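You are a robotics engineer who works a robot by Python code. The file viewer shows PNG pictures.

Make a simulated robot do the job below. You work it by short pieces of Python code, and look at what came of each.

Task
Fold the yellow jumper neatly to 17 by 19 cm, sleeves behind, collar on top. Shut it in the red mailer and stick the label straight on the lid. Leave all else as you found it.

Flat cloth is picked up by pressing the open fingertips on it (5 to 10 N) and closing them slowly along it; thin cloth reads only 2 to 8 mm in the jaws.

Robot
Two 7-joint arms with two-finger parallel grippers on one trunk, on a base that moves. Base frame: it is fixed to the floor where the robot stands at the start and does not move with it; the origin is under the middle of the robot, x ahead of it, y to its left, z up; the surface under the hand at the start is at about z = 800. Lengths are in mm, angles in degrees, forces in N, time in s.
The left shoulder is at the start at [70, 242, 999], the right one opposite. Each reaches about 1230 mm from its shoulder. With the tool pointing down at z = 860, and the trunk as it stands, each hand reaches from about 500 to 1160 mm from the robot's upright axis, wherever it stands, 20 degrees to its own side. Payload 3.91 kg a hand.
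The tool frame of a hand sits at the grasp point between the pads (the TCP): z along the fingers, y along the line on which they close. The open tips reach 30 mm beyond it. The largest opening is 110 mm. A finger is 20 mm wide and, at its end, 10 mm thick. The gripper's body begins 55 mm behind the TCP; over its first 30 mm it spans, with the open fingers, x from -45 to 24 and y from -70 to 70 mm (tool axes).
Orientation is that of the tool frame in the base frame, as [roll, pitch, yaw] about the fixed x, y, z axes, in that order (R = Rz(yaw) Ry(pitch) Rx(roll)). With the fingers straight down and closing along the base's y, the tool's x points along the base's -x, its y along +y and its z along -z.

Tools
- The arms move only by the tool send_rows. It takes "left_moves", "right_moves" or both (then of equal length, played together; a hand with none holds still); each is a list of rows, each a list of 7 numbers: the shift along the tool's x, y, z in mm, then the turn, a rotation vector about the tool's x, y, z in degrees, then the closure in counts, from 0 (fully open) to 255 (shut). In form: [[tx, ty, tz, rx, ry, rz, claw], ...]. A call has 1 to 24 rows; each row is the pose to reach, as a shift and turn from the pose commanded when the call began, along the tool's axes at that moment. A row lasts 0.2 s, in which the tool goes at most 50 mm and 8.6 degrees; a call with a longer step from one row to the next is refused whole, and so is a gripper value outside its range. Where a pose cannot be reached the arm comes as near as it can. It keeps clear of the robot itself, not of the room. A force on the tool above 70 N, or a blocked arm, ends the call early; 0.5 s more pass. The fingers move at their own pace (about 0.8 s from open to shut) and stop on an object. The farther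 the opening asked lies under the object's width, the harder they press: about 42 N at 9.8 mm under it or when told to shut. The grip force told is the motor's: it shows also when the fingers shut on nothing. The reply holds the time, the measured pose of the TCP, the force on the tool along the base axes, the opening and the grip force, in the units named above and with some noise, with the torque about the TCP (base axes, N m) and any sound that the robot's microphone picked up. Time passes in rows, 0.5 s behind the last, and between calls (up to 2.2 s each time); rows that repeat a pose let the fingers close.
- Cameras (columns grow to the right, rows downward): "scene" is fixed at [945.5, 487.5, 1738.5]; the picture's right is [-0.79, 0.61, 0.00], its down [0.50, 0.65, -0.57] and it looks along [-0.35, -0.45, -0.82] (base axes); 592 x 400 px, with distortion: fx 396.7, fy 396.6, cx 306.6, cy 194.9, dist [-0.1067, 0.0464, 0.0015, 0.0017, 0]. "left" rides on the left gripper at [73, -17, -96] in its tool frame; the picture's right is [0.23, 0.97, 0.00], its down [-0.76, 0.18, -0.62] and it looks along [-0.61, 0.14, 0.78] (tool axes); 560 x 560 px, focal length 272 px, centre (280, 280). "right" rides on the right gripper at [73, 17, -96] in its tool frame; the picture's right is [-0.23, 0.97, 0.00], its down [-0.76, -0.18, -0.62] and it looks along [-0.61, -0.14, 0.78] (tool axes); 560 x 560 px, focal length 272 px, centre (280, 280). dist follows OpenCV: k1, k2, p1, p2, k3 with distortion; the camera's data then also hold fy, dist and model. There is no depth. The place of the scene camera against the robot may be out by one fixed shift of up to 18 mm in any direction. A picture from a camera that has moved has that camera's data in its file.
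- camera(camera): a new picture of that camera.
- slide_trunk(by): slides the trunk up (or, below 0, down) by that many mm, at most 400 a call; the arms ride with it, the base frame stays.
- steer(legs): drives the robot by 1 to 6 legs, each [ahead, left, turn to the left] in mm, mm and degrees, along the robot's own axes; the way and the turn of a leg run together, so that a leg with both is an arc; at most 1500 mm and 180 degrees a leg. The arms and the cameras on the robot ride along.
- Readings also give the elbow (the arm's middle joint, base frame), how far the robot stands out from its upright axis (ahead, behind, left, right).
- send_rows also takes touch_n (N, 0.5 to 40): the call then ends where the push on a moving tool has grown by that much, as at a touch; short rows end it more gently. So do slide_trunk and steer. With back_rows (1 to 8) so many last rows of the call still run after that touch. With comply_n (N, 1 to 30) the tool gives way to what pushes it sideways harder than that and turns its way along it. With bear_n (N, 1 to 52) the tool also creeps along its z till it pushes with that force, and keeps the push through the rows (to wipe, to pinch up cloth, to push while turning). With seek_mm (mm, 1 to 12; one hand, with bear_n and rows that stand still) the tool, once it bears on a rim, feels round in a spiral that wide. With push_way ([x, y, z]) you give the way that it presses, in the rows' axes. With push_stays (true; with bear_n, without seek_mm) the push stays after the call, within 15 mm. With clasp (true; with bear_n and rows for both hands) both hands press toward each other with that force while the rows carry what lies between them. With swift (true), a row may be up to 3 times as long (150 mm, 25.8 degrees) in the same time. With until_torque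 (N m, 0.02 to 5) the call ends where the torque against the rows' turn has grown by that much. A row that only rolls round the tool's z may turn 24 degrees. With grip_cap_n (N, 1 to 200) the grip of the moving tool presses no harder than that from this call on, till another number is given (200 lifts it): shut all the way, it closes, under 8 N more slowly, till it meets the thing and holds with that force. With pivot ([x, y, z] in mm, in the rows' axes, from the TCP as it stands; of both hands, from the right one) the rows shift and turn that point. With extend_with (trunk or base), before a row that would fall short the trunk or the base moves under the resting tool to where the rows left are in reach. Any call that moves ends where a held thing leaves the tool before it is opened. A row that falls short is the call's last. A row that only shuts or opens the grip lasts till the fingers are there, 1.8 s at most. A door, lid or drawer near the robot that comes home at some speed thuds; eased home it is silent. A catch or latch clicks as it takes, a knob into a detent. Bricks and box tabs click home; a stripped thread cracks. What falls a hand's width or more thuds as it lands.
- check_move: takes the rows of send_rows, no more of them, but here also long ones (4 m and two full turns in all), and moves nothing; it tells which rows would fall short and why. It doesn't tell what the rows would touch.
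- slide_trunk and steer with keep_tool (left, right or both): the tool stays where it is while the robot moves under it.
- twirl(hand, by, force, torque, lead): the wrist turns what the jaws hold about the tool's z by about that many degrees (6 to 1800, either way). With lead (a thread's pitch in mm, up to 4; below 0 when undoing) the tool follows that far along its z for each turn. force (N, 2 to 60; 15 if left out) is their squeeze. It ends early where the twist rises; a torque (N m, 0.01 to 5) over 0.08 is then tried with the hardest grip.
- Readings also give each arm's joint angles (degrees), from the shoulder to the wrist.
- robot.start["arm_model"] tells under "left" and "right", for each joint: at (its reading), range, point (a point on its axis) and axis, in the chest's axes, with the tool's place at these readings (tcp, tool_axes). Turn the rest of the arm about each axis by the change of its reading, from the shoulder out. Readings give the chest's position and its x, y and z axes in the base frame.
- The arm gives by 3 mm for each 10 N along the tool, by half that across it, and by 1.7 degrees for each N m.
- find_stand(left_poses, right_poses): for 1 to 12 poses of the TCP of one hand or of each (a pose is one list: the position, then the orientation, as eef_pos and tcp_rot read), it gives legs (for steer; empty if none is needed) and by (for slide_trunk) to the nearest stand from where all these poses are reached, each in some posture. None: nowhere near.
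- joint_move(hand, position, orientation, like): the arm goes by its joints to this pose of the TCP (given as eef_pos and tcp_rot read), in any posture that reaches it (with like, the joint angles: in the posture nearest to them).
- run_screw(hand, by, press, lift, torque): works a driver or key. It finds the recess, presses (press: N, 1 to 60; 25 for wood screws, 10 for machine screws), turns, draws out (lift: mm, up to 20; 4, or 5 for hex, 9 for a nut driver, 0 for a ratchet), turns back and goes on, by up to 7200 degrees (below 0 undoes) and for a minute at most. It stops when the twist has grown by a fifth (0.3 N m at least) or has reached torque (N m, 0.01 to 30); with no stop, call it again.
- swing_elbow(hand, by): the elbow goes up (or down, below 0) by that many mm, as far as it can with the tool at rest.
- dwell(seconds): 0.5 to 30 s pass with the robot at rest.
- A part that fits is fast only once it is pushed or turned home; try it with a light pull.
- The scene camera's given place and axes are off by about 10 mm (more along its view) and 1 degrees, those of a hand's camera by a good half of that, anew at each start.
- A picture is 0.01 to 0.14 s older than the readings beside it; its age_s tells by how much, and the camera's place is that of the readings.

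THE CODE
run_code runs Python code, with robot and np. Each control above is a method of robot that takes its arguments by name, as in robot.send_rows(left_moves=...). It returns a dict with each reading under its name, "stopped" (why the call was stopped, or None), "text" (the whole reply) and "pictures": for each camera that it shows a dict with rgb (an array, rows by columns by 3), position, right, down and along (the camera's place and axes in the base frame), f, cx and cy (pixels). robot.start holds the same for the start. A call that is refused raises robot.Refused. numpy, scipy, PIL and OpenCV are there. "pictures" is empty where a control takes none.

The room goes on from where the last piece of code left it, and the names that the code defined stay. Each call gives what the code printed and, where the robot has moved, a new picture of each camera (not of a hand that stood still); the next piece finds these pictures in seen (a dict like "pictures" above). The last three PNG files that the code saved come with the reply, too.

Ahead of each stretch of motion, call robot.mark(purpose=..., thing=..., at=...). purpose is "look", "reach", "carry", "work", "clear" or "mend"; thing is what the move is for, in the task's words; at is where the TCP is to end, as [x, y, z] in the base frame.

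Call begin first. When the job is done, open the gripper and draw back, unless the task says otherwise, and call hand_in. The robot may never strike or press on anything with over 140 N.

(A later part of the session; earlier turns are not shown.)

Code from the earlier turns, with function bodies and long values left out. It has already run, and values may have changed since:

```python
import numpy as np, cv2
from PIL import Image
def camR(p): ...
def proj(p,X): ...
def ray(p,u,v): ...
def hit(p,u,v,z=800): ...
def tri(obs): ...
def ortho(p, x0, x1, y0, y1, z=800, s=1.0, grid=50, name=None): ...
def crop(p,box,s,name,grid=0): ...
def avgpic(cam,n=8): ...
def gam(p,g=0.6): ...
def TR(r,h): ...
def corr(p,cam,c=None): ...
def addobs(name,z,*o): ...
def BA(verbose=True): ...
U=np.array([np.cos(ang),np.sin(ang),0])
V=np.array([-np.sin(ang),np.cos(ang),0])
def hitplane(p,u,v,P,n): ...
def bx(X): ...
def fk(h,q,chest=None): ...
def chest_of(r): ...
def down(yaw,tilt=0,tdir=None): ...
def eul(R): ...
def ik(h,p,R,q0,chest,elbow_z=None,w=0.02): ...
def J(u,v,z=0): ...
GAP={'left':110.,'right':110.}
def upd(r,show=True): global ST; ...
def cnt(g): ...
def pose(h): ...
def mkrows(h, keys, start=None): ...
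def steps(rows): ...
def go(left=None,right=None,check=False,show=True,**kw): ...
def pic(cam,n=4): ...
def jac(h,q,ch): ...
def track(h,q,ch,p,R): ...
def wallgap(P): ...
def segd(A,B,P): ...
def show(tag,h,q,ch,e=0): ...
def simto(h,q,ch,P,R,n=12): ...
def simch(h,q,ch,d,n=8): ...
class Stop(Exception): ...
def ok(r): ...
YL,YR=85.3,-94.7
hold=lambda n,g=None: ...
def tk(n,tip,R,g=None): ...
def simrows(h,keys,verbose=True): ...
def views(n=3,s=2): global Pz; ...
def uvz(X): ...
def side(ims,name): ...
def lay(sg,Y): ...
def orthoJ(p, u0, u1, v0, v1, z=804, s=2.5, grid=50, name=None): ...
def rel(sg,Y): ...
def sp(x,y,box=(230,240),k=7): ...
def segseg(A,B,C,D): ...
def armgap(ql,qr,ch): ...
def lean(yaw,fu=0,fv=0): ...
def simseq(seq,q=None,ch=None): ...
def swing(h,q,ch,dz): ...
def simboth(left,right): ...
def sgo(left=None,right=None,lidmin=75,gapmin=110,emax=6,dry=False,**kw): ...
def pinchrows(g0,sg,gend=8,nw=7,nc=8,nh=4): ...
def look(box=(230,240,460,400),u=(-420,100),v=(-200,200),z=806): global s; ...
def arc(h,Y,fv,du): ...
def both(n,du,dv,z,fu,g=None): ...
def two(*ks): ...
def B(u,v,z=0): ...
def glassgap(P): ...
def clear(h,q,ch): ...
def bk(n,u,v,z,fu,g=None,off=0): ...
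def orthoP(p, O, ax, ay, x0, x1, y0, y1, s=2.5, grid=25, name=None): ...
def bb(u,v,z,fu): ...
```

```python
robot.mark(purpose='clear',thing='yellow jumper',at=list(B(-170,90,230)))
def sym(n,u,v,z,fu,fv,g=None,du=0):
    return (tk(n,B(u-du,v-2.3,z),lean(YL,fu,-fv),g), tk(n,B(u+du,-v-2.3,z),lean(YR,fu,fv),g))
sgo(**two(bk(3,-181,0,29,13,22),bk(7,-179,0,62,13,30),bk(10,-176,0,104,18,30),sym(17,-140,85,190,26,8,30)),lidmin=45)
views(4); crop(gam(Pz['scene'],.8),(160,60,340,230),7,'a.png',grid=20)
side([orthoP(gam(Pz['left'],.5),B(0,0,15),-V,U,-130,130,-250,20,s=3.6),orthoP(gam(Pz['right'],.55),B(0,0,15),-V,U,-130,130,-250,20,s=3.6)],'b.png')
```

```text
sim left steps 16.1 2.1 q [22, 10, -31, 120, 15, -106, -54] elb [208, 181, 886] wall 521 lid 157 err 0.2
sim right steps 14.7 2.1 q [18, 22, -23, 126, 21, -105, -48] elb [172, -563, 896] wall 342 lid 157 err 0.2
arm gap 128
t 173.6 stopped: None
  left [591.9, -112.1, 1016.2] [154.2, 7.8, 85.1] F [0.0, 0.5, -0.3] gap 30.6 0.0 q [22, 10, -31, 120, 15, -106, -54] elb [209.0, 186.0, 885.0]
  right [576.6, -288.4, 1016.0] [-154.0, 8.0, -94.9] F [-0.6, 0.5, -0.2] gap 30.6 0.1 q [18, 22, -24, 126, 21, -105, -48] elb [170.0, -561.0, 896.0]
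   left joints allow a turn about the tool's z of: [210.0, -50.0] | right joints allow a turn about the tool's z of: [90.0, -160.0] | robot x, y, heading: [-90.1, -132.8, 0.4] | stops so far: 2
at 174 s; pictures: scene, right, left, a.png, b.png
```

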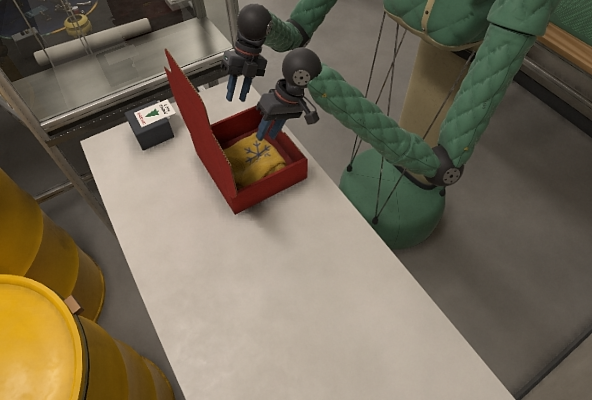

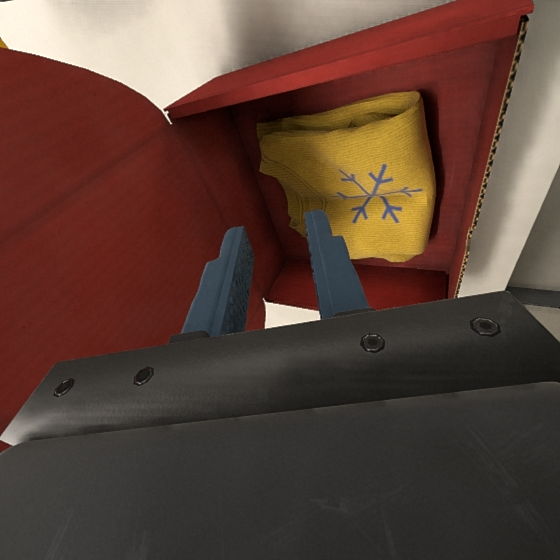

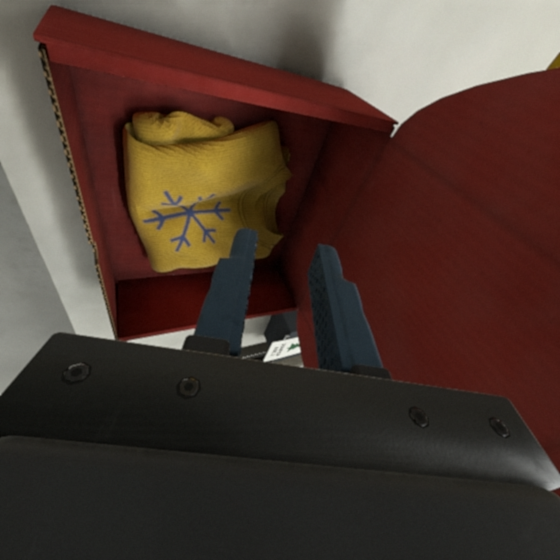

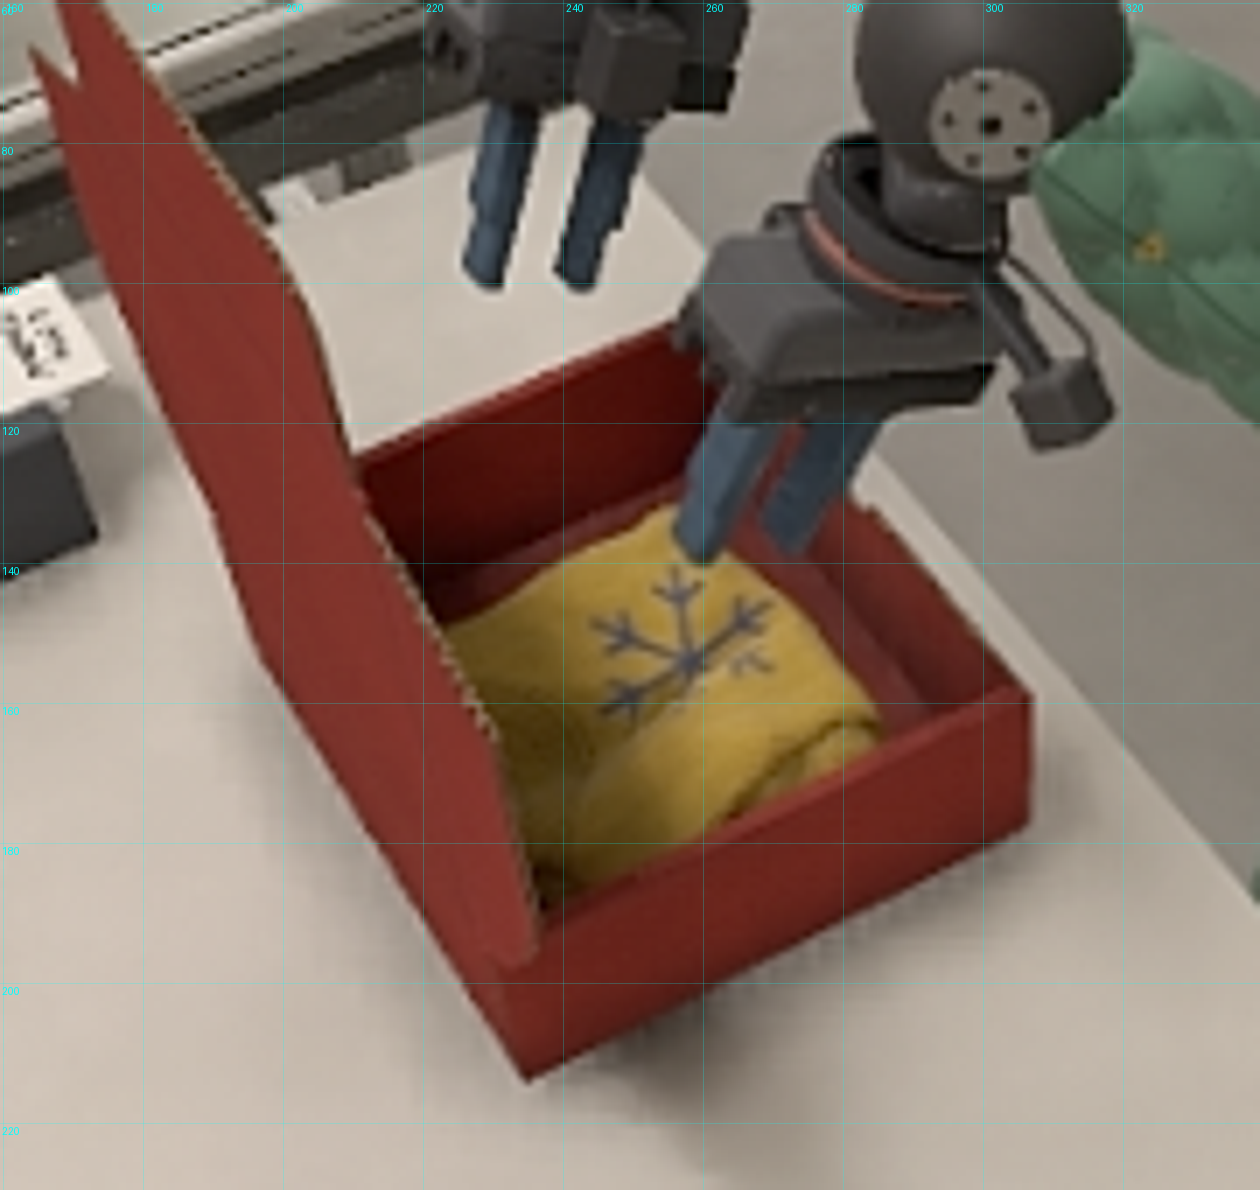

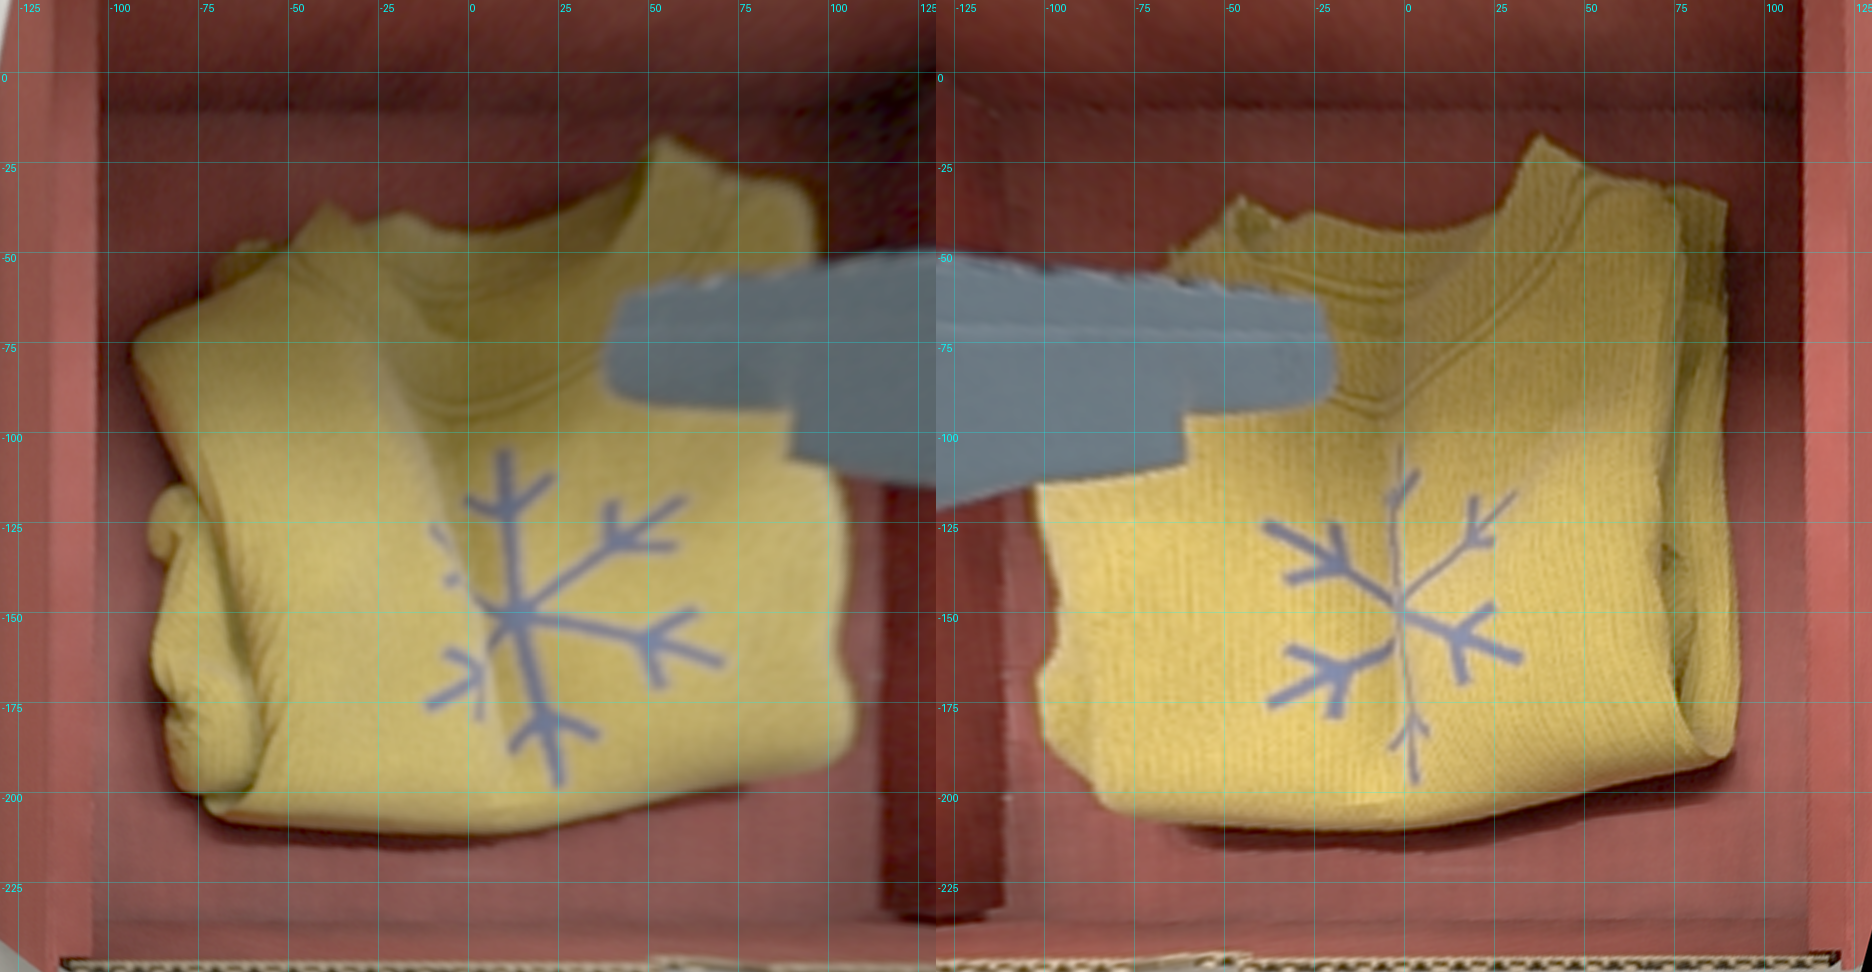

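```python
L7=pic('left',10); R7=pic('right',10); s7=pic('scene',10)
crop(gam(L7,.5),(105,95,315,285),7,'a.png',grid=10); crop(gam(R7,.55),(245,80,455,275),7,'b.png',grid=10)
print(bx(L7['position']),bx(R7['position']))
```

```text
[-209.8  173.6  280.1] [-210.  -172.1  285.7]
at 174 s; pictures: a.png, b.png
```

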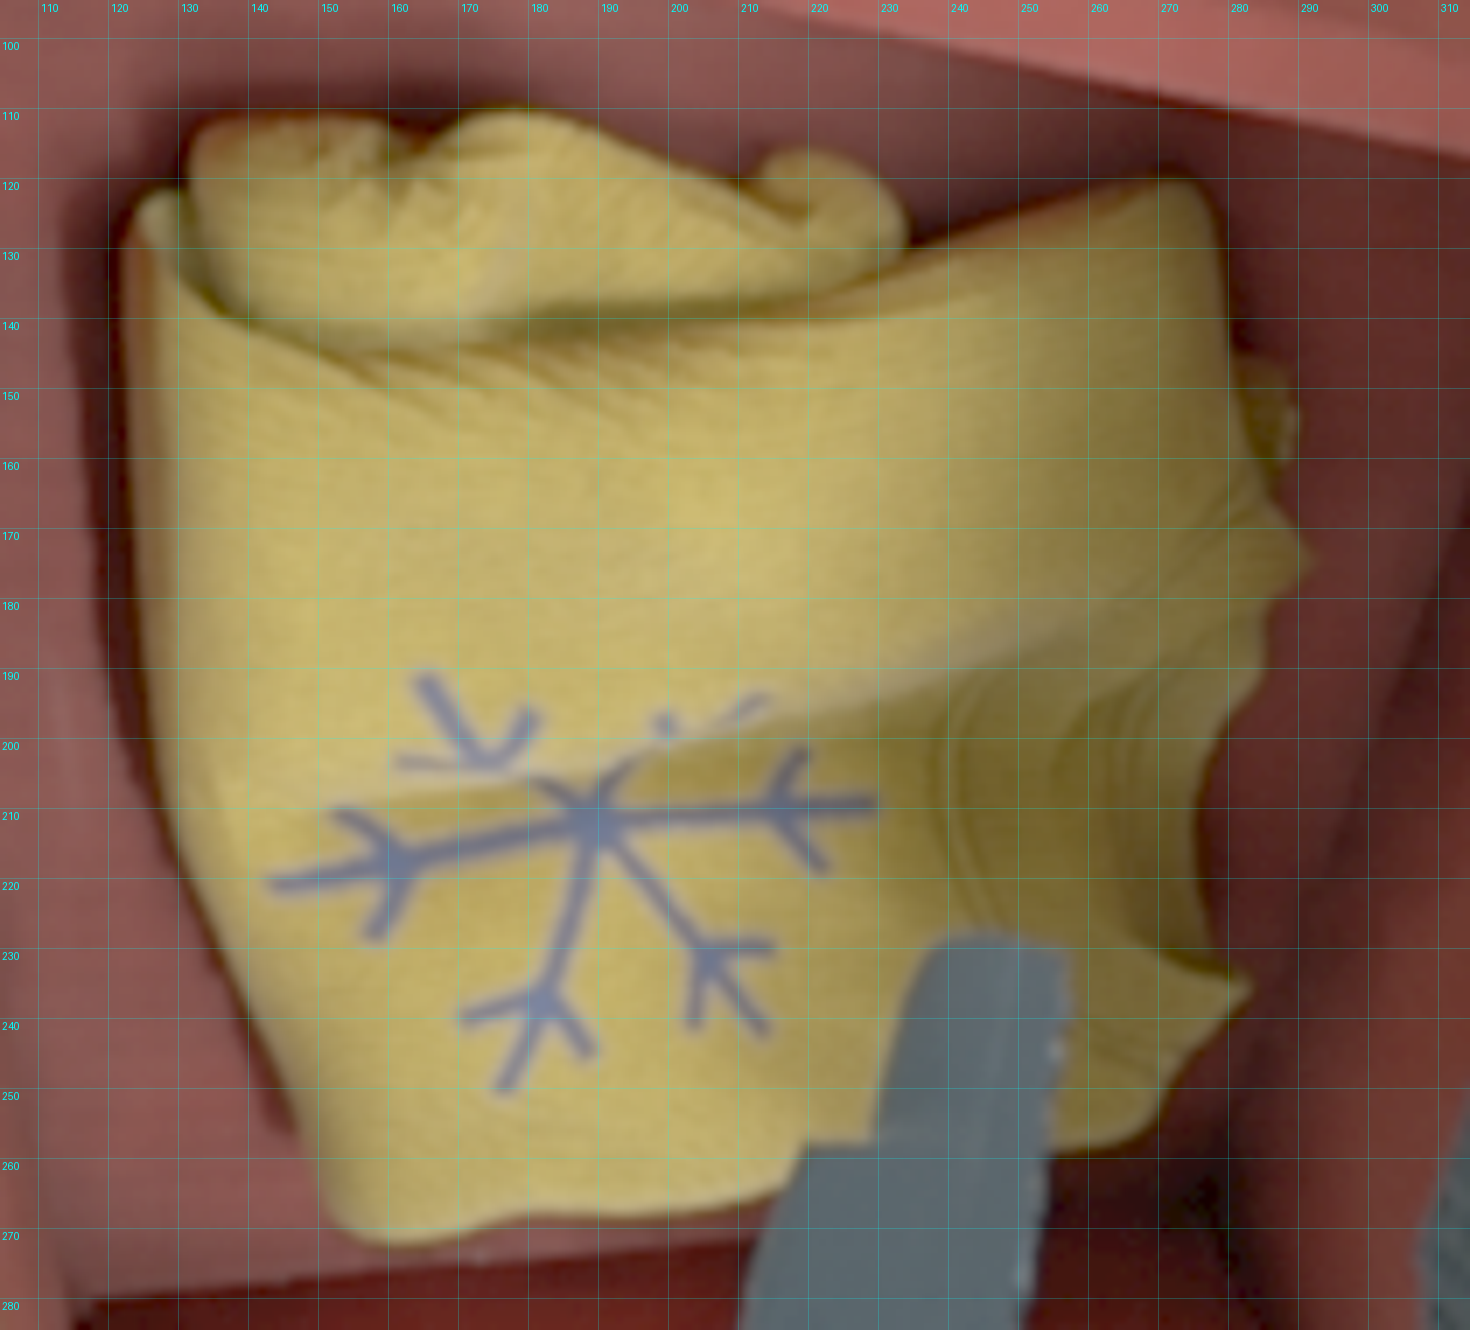

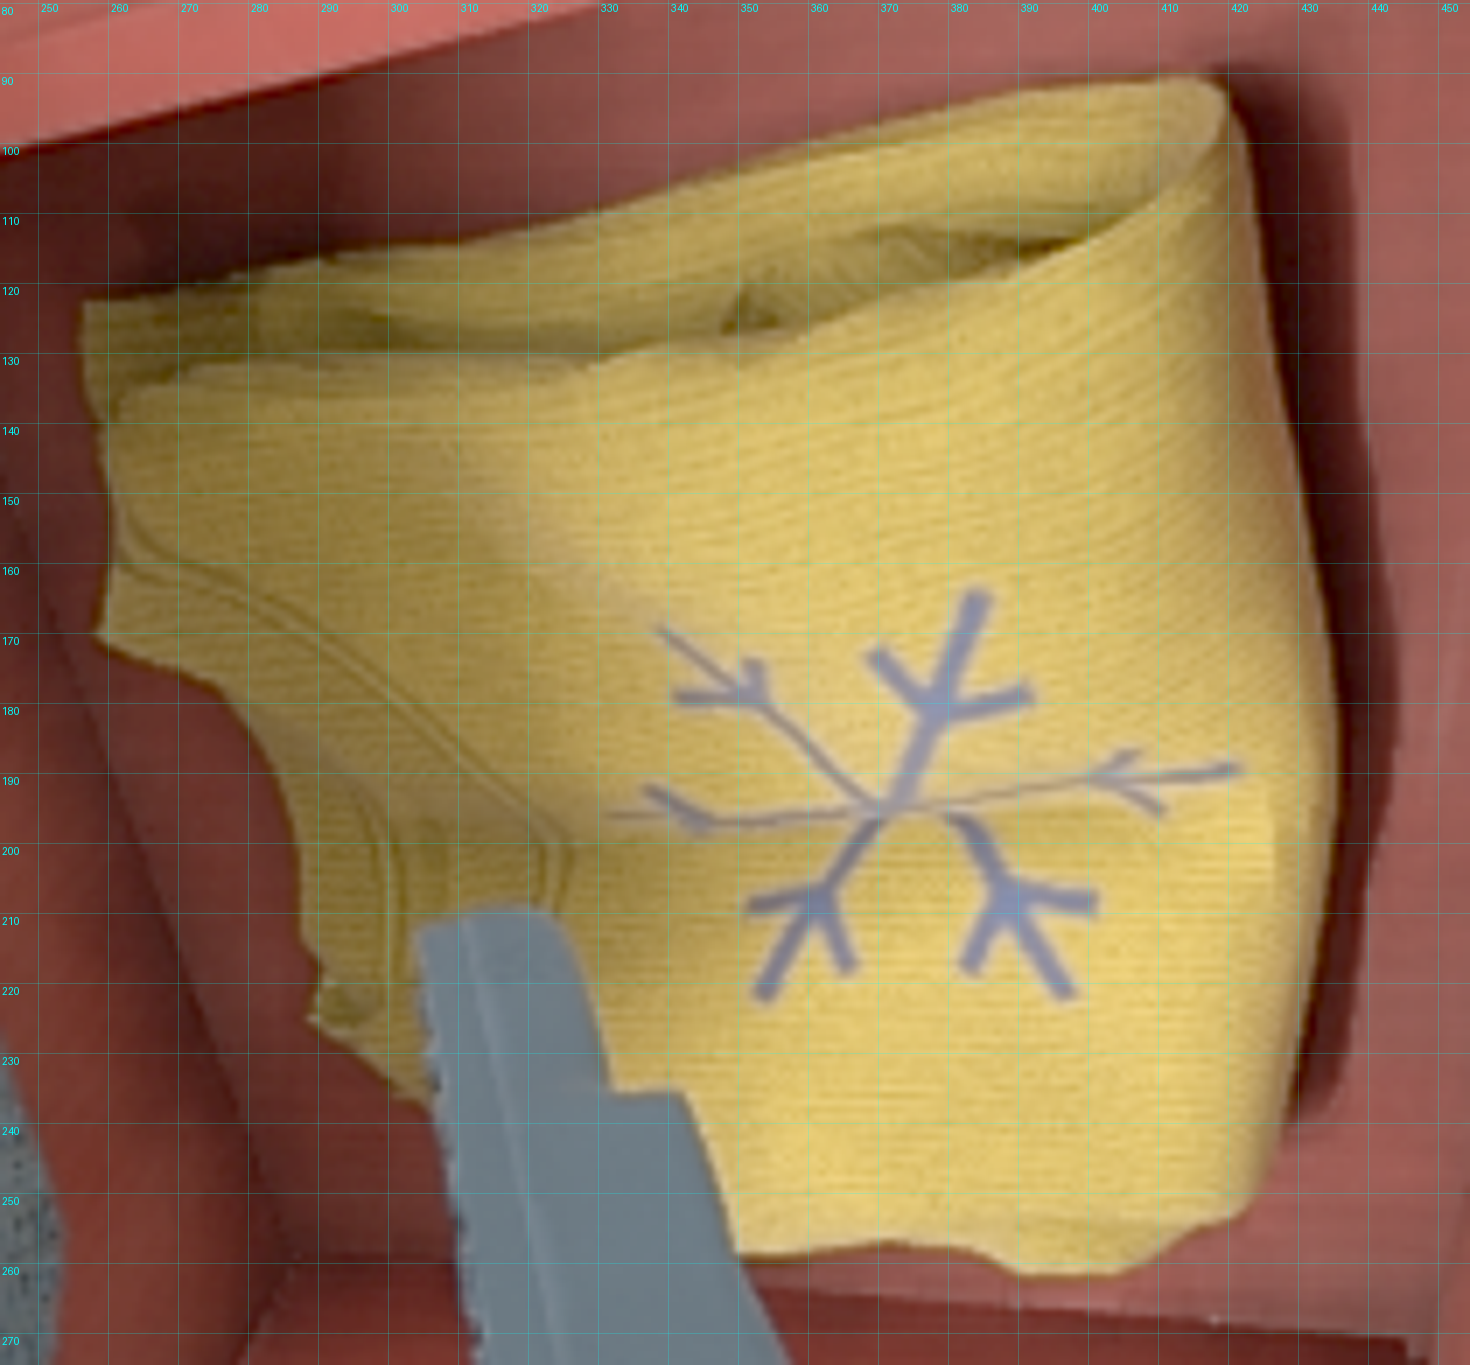

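```python
for n,o in dict(neckR=[(L7,283,236),(R7,258.5,170)],neckL=[(L7,292.5,174.5),(R7,288.5,225)],c=[(L7,189.5,211.5),(R7,371,195.3)],b=[(L7,143,221),(R7,422,189.3)],rl=[(L7,176.3,251),(R7,384.3,163.8)],ll=[(L7,165,191),(R7,397,222.3)]).items():
    X_,e=tri(o); print(n,bx(X_),e)
robot.mark(purpose='mend',thing='yellow jumper',at=list(B(-190,52,48)))
RL=lean(YL,3,-4); RR=lean(YR,3,4)
kl=[tk(7,B(-182,56,115),lean(YL,13,-5),44),tk(11,B(-189,52,68),lean(YL,5,-4)),tk(16,B(-190,52,29),RL)]
kr=[tk(7,B(-172,-64,115),lean(YR,13,5),46),tk(11,B(-177,-62,68),lean(YR,5,4)),tk(16,B(-178,-62,29),RR)]
sgo(left=kl,right=kr,lidmin=45)
```

```text
neckR [-26.6 -44.1  26.6] [array([0.1, 0. ]), array([ 0.1, -0.1])]
neckL [-37.8  41.6  18.8] [array([0.5, 0.2]), array([ 0.4, -0.1])]
c [-152.3   -5.5   25.9] [array([1.1, 0.2]), array([ 1.2, -0.2])]
b [-199.1  -13.3   31.1] [array([0.3, 0. ]), array([ 0.3, -0. ])]
rl [-168.3  -46.8   41.7] [array([0.6, 0. ]), array([ 0.8, -0.1])]
ll [-178.3   23.1   34. ] [array([0.4, 0. ]), array([ 0.3, -0. ])]
sim left steps 13.6 2.4 q [17, 7, -35, 107, 19, -111, -54] elb [170, 158, 866] wall 524 lid 165 err 0.2
sim right steps 12.3 2.4 q [14, 18, -27, 112, 26, -110, -49] elb [145, -532, 874] wall 349 lid 164 err 0.2
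arm gap 126
t 177.3 stopped: None
  left [549.8, -141.3, 858.9] [176.9, 4.2, 85.3] F [-0.1, 0.3, 0.4] gap 44.4 0.1 q [17, 8, -34, 107, 19, -111, -54] elb [169.0, 161.0, 865.0]
  right [551.6, -260.3, 858.5] [-177.0, 4.1, -94.8] F [0.1, 0.1, 0.5] gap 44.7 0.1 q [19, 25, -35, 112, 34, -105, -41] elb [173.0, -587.0, 908.0]
   left joints allow a turn about the tool's z of: [150.0, -60.0] | right joints allow a turn about the tool's z of: [140.0, -150.0] | robot x, y, heading: [-90.1, -132.8, 0.4] | stops so far: 2
at 177 s; pictures: scene, right, left
```

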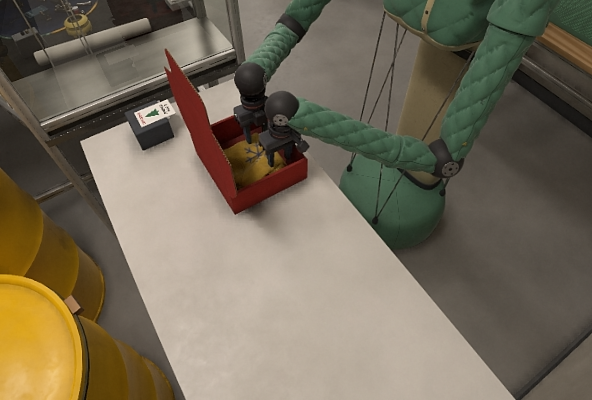

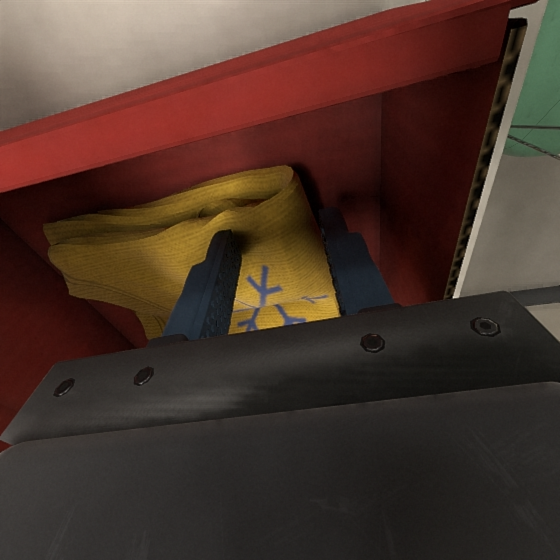

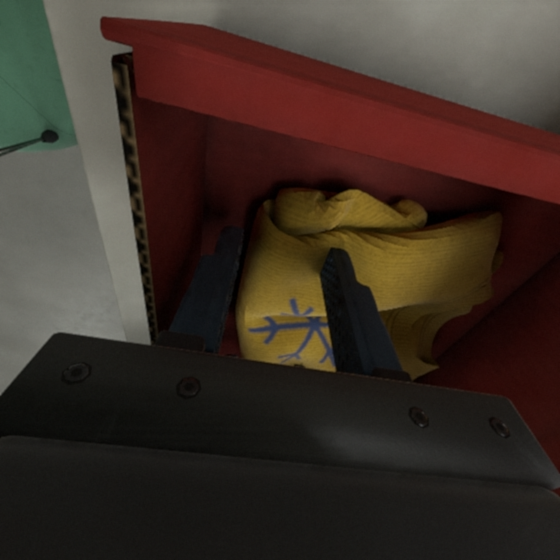

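```python
import inspect
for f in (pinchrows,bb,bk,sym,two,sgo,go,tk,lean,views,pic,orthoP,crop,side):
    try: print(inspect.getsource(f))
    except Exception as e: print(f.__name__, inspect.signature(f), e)
Pz=views()
print(type(Pz), Pz.keys() if isinstance(Pz,dict) else None)
print(GAP)
for h in ('left','right'): print(h,pose(h))
```

```text
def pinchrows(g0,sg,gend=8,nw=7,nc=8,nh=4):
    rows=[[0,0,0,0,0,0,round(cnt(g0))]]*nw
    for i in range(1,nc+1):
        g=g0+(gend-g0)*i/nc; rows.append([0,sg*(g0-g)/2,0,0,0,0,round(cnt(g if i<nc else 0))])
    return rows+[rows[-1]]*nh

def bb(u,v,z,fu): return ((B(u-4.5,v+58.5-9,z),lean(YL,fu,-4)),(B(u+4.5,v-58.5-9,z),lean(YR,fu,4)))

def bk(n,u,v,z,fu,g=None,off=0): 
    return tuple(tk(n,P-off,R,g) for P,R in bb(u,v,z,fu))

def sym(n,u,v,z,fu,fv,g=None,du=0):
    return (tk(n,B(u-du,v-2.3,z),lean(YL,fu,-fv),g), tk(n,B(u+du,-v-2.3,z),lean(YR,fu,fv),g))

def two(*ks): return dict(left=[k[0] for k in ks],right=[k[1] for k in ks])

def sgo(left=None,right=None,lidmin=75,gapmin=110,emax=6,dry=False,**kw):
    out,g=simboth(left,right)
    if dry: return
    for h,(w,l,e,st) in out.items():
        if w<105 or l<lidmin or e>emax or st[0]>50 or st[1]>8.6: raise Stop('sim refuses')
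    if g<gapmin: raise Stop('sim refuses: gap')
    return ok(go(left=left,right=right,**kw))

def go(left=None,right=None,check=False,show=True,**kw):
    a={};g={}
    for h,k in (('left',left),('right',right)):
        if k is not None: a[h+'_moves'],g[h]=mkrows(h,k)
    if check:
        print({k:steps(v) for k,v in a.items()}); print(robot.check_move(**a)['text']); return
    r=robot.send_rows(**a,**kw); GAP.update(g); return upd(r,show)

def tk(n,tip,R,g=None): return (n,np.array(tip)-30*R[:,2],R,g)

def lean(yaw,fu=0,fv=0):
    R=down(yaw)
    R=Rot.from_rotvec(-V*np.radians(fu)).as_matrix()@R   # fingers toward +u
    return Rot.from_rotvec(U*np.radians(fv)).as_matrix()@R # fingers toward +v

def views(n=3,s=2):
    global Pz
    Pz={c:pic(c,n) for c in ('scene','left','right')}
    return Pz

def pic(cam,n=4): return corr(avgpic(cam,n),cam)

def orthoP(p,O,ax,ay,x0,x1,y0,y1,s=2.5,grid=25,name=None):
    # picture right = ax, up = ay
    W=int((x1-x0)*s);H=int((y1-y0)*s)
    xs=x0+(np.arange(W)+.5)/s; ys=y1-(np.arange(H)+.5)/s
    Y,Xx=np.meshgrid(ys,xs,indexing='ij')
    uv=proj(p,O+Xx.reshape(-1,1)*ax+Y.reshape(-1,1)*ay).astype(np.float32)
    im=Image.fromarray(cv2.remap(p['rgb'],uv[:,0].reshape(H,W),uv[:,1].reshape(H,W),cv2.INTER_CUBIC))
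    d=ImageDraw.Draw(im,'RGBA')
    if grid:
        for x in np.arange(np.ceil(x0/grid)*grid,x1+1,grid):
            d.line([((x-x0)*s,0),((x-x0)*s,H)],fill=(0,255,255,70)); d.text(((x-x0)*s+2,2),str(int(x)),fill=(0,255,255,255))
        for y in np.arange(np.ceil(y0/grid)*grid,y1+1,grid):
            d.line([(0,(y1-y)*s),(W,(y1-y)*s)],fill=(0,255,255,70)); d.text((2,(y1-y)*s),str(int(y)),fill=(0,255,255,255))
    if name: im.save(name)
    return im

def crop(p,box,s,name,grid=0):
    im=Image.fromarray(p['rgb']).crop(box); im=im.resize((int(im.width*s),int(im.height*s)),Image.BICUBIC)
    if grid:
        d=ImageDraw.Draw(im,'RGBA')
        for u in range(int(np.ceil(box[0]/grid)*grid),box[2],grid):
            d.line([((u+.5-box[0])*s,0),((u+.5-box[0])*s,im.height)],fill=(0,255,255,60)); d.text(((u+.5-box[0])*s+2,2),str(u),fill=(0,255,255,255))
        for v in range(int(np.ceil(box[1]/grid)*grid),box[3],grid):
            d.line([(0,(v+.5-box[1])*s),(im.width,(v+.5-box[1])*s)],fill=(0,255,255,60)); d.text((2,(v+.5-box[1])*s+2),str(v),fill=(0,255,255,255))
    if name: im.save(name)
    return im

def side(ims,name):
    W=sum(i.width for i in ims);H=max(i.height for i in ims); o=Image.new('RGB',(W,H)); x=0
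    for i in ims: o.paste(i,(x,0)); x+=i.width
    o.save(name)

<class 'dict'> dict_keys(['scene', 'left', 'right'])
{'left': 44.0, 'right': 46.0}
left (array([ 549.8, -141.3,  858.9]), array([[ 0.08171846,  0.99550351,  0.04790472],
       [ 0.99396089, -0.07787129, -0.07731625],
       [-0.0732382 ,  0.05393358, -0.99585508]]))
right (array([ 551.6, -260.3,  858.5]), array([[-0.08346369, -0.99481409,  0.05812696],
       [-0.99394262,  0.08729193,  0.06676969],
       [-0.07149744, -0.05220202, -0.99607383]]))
at 177 s; pictures: none, as the robot has not moved
```

```python
crop(Pz['scene'],(60,40,400,300),3,'a.png')
side([Image.fromarray(Pz['left']['rgb']),Image.fromarray(Pz['right']['rgb'])],'b.png')
```

```text
at 177 s; pictures: a.png, b.png
```

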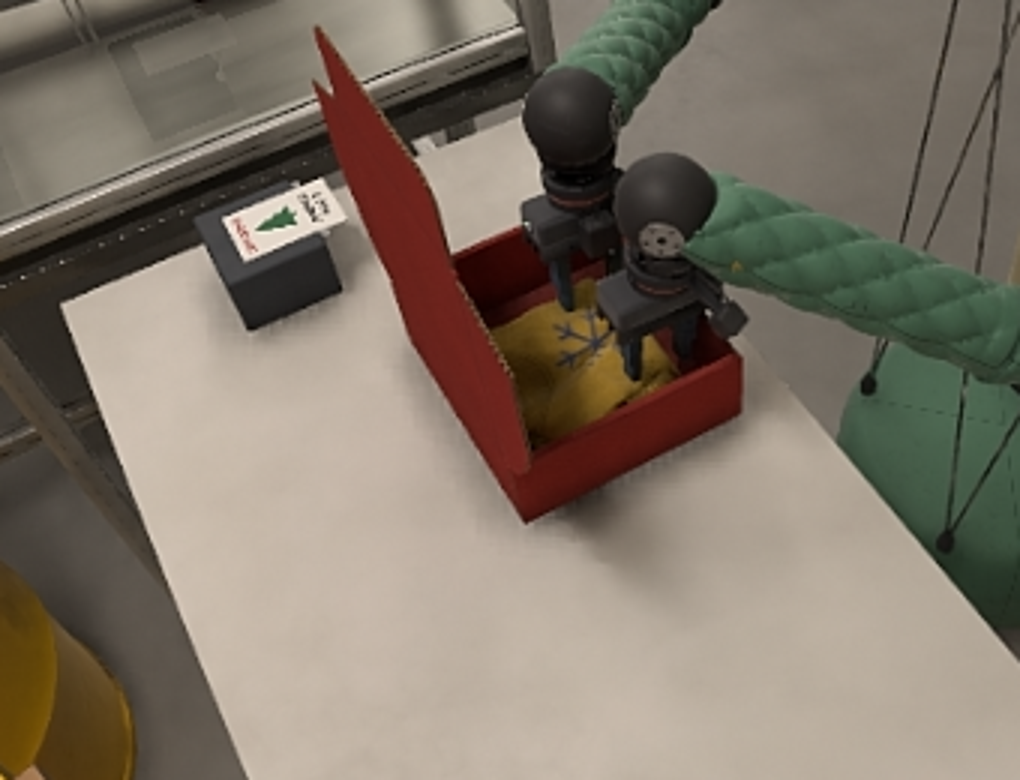

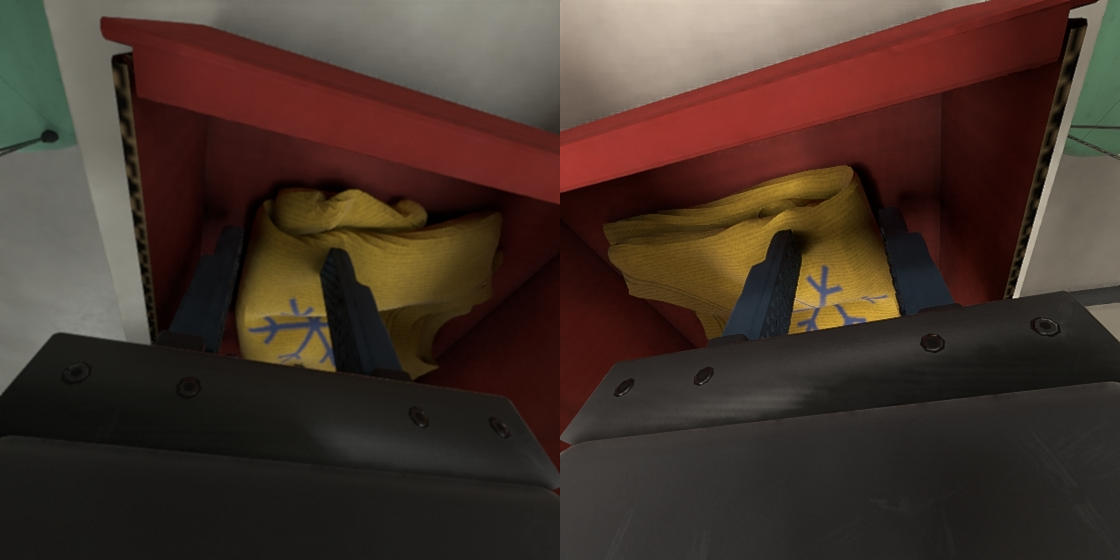

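```python
robot.mark(purpose='mend',thing='yellow jumper',at=B(-175,52,40).tolist())
r=robot.send_rows(left_moves=pinchrows(44,1,gend=14,nw=10,nc=8,nh=4), right_moves=pinchrows(46,-1,gend=14,nw=10,nc=8,nh=4), bear_n=5)
GAP.update(left=0,right=0); upd(r)
for h in ('left','right'):
    p,R=pose(h); print(h,np.round(bx(p+30*R[:,2]),1))
Pz=views()
side([Image.fromarray(gam(Pz['left'])['rgb']),Image.fromarray(gam(Pz['right'])['rgb'])],'b.png')
```

```text
t 181.8 stopped: None
  left [565.0, -143.4, 847.8] [177.0, 4.2, 85.5] F [-1.9, 0.3, 4.6] gap 8.6 32.5 q [18, 7, -35, 104, 20, -109, -55] elb [177.0, 159.0, 868.0]
  right [568.1, -260.4, 848.6] [-177.0, 4.1, -94.7] F [-1.7, 0.6, 4.4] gap 10.6 39.3 q [20, 25, -36, 109, 34, -104, -42] elb [182.0, -583.0, 911.0]
   left joints allow a turn about the tool's z of: [150.0, -60.0] | right joints allow a turn about the tool's z of: [130.0, -150.0] | robot x, y, heading: [-90.1, -132.8, 0.4] | stops so far: 2
left [-174.6   50.7   17.9]
right [-161.9  -61.3   18.7]
at 182 s; pictures: scene, right, left, b.png
```

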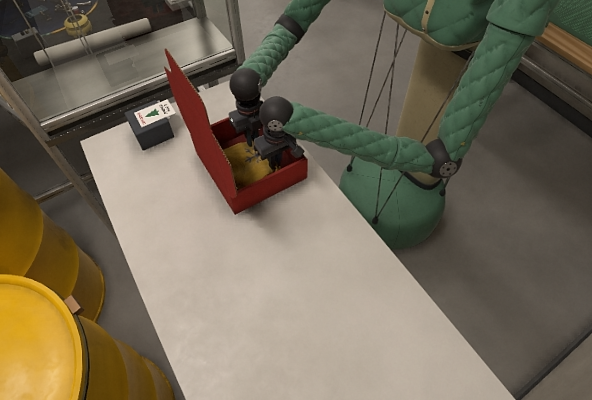

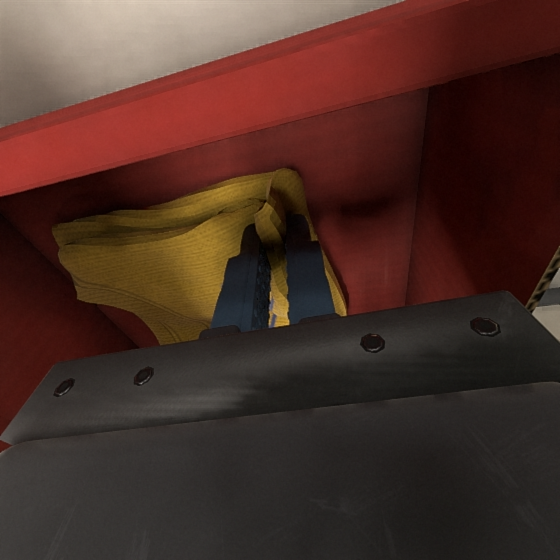

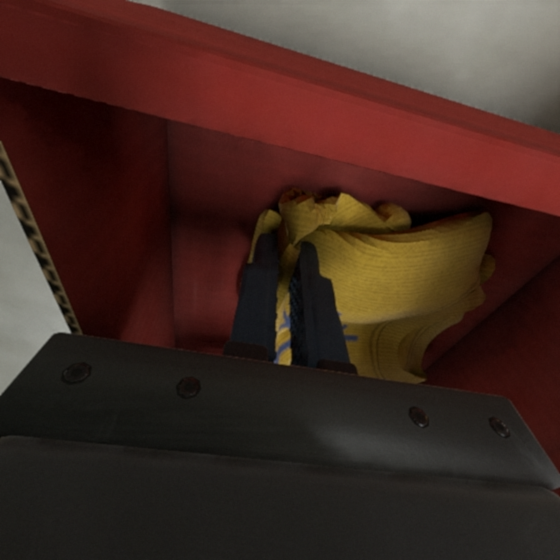

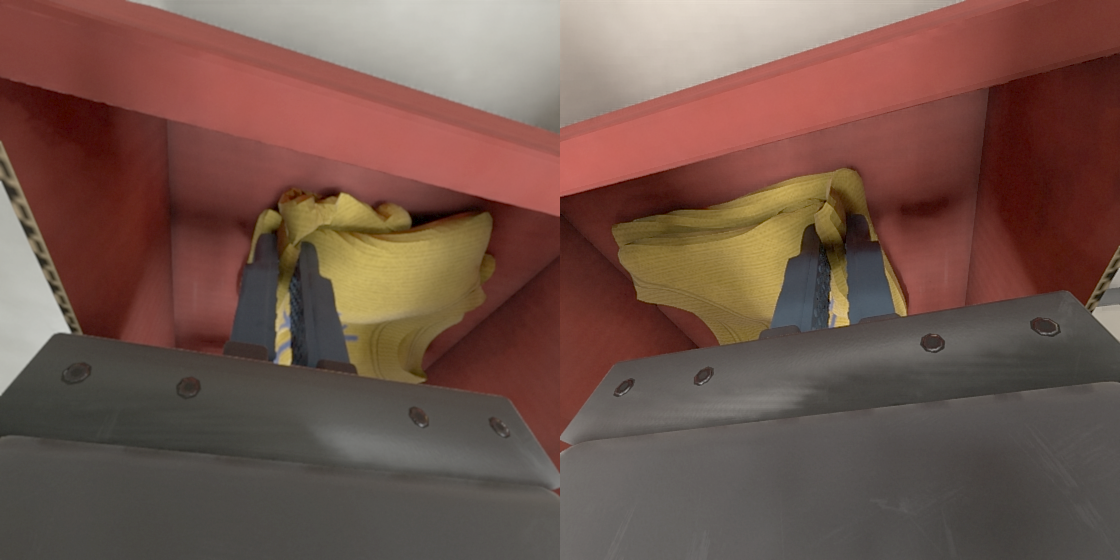

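```python
def b2(n,u,v,z,fu,du=0,sep=111,g=None):
    return (tk(n,B(u-du,v+sep/2,z),lean(YL,fu,-4),g), tk(n,B(u+du,v-sep/2,z),lean(YR,fu,4),g))
ks=two(b2(2,-166,-5.3,32,6,6),b2(6,-148,-6,92,22,4),b2(11,-105,-7,165,38,1),b2(15,-95,-7,205,44,0,sep=110))
sgo(**ks,dry=True)
```

```text
sim left steps 17.3 4.6 q [24, 11, -39, 118, 0, -92, -51] elb [219, 185, 892] wall 516 lid 120 err 0.3
sim right steps 16.6 4.6 q [24, 29, -38, 125, 8, -91, -38] elb [209, -620, 939] wall 381 lid 119 err 0.3
arm gap 118
at 182 s; pictures: none, as the robot has not moved
```

```python
robot.mark(purpose='mend',thing='yellow jumper',at=B(-116,48,226).tolist())
sgo(**ks)
Pz=views()
crop(gam(Pz['scene']),(130,60,350,240),4,'a.png')
side([Image.fromarray(gam(Pz['left'])['rgb']),Image.fromarray(gam(Pz['right'])['rgb'])],'b.png')
```

```text
sim left steps 17.3 4.6 q [24, 11, -39, 118, 0, -92, -51] elb [219, 185, 892] wall 516 lid 120 err 0.3
sim right steps 16.6 4.6 q [24, 29, -38, 125, 8, -91, -38] elb [209, -620, 939] wall 381 lid 119 err 0.3
arm gap 118
t 185.7 stopped: None
  left [624.4, -152.0, 1024.6] [135.7, 4.0, 85.1] F [0.6, -0.1, -1.1] gap 8.1 31.3 q [23, 11, -39, 119, 0, -91, -51] elb [216.0, 190.0, 889.0]
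  right [615.6, -264.0, 1024.1] [-135.9, 3.8, -94.8] F [0.4, 0.2, -0.6] gap 10.1 37.9 q [24, 29, -38, 125, 8, -92, -38] elb [207.0, -618.0, 940.0]
   left joints allow a turn about the tool's z of: [220.0, -50.0] | right joints allow a turn about the tool's z of: [110.0, -210.0] | robot x, y, heading: [-90.1, -132.8, 0.4] | stops so far: 2
at 186 s; pictures: scene, right, left, a.png, b.png
```

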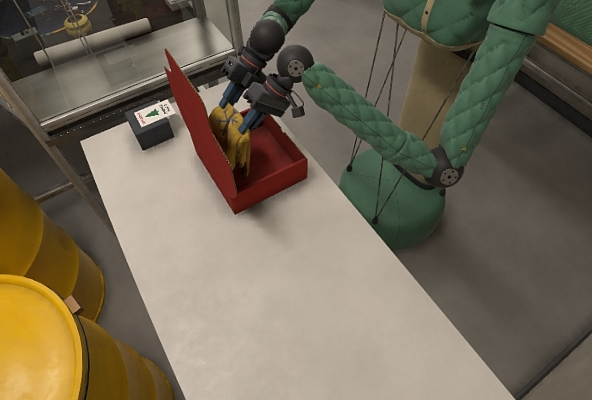

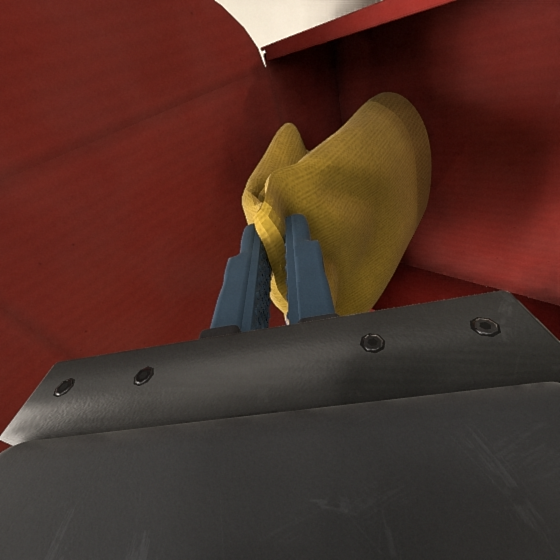

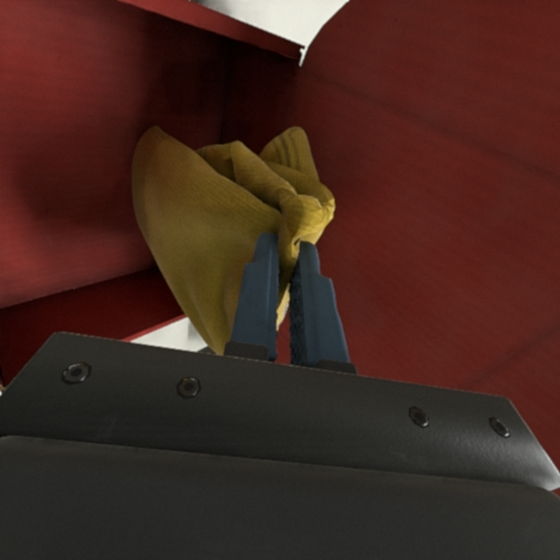

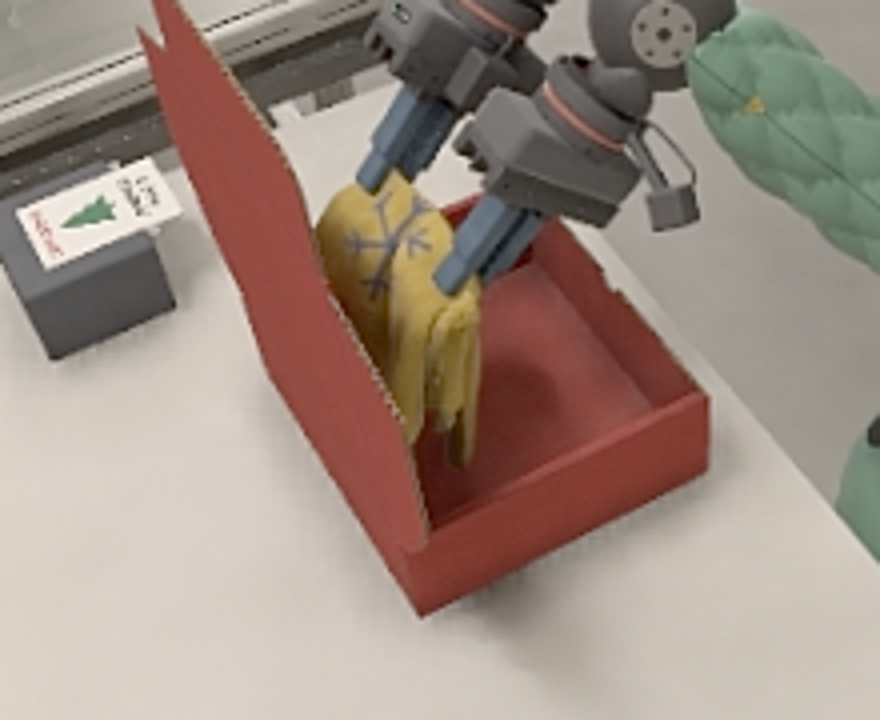

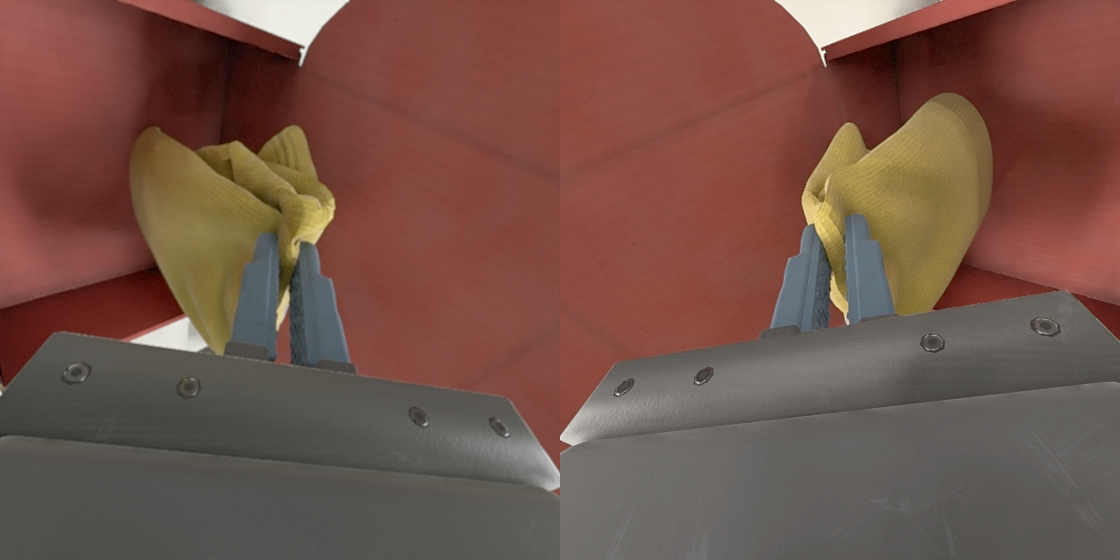

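```python
S,L,Rr=Pz['scene'],Pz['left'],Pz['right']
X,e=tri([(S,130+465/4-.4,60+468/4-.4),(L,155,128)]); print('hem left',np.round(bx(X)),e)
X,e=tri([(S,130+412/4-.4,60+442/4-.4),(L,297,127)]); print('shoulder left',np.round(bx(X)),e)
X,e=tri([(S,130+443/4-.4,60+428/4-.4),(L,236,143)]); print('sleeve left',np.round(bx(X)),e)
for z in (10,20,30,40,50,60):
    print(z,'hemR',np.round(bx(hit(Rr,388,93,800+z))),'hem R mid',np.round(bx(hit(Rr,431,160,800+z))),'hemL',np.round(bx(hit(L,155,128,800+z))),'hemL mid',np.round(bx(hit(L,132,175,800+z))))
for z in (60,80,100,120): print(z,'shR',np.round(bx(hit(Rr,289,123,800+z))),'shL',np.round(bx(hit(L,297,127,800+z))))
crop(gam(L),(110,100,360,370),4,'a.png',20)
crop(gam(Rr),(210,70,460,340),4,'b.png',20)
crop(gam(pic('scene',8)),(195,90,285,195),10,'c.png',10)
```

```text
hem left [-81.  47.  20.] [array([-0.2, -0.1]), array([-0.5, -0.8])]
shoulder left [-34.  90. 133.] [array([-0.3, -0.4]), array([-0.6, -2. ])]
sleeve left [-63.  70. 106.] [array([-0.5, -0.5]), array([-1.2, -2.9])]
10 hemR [-58. -77.  10.] hem R mid [-98. -19.  10.] hemL [-76.  42.  10.] hemL mid [-99.   0.  10.]
20 hemR [-63. -79.  20.] hem R mid [-102.  -23.   20.] hemL [-81.  46.  20.] hemL mid [-103.    5.   20.]
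30 hemR [-68. -82.  30.] hem R mid [-106.  -28.   30.] hemL [-85.  49.  30.] hemL mid [-106.   10.   30.]
40 hemR [-73. -84.  40.] hem R mid [-109.  -32.   40.] hemL [-90.  53.  40.] hemL mid [-110.   15.   40.]
50 hemR [-78. -86.  50.] hem R mid [-113.  -37.   50.] hemL [-94.  56.  50.] hemL mid [-114.   20.   50.]
60 hemR [-83. -88.  60.] hem R mid [-116.  -41.   60.] hemL [-99.  59.  60.] hemL mid [-117.   25.   60.]
60 shR [ 19. -75.  60.] shL [52. 67. 60.]
80 shR [ -0. -80.  80.] shL [29. 73. 80.]
100 shR [-20. -86. 100.] shL [  6.  79. 100.]
120 shR [-40. -92. 120.] shL [-18.  85. 120.]
at 188 s; pictures: a.png, b.png, c.png
```

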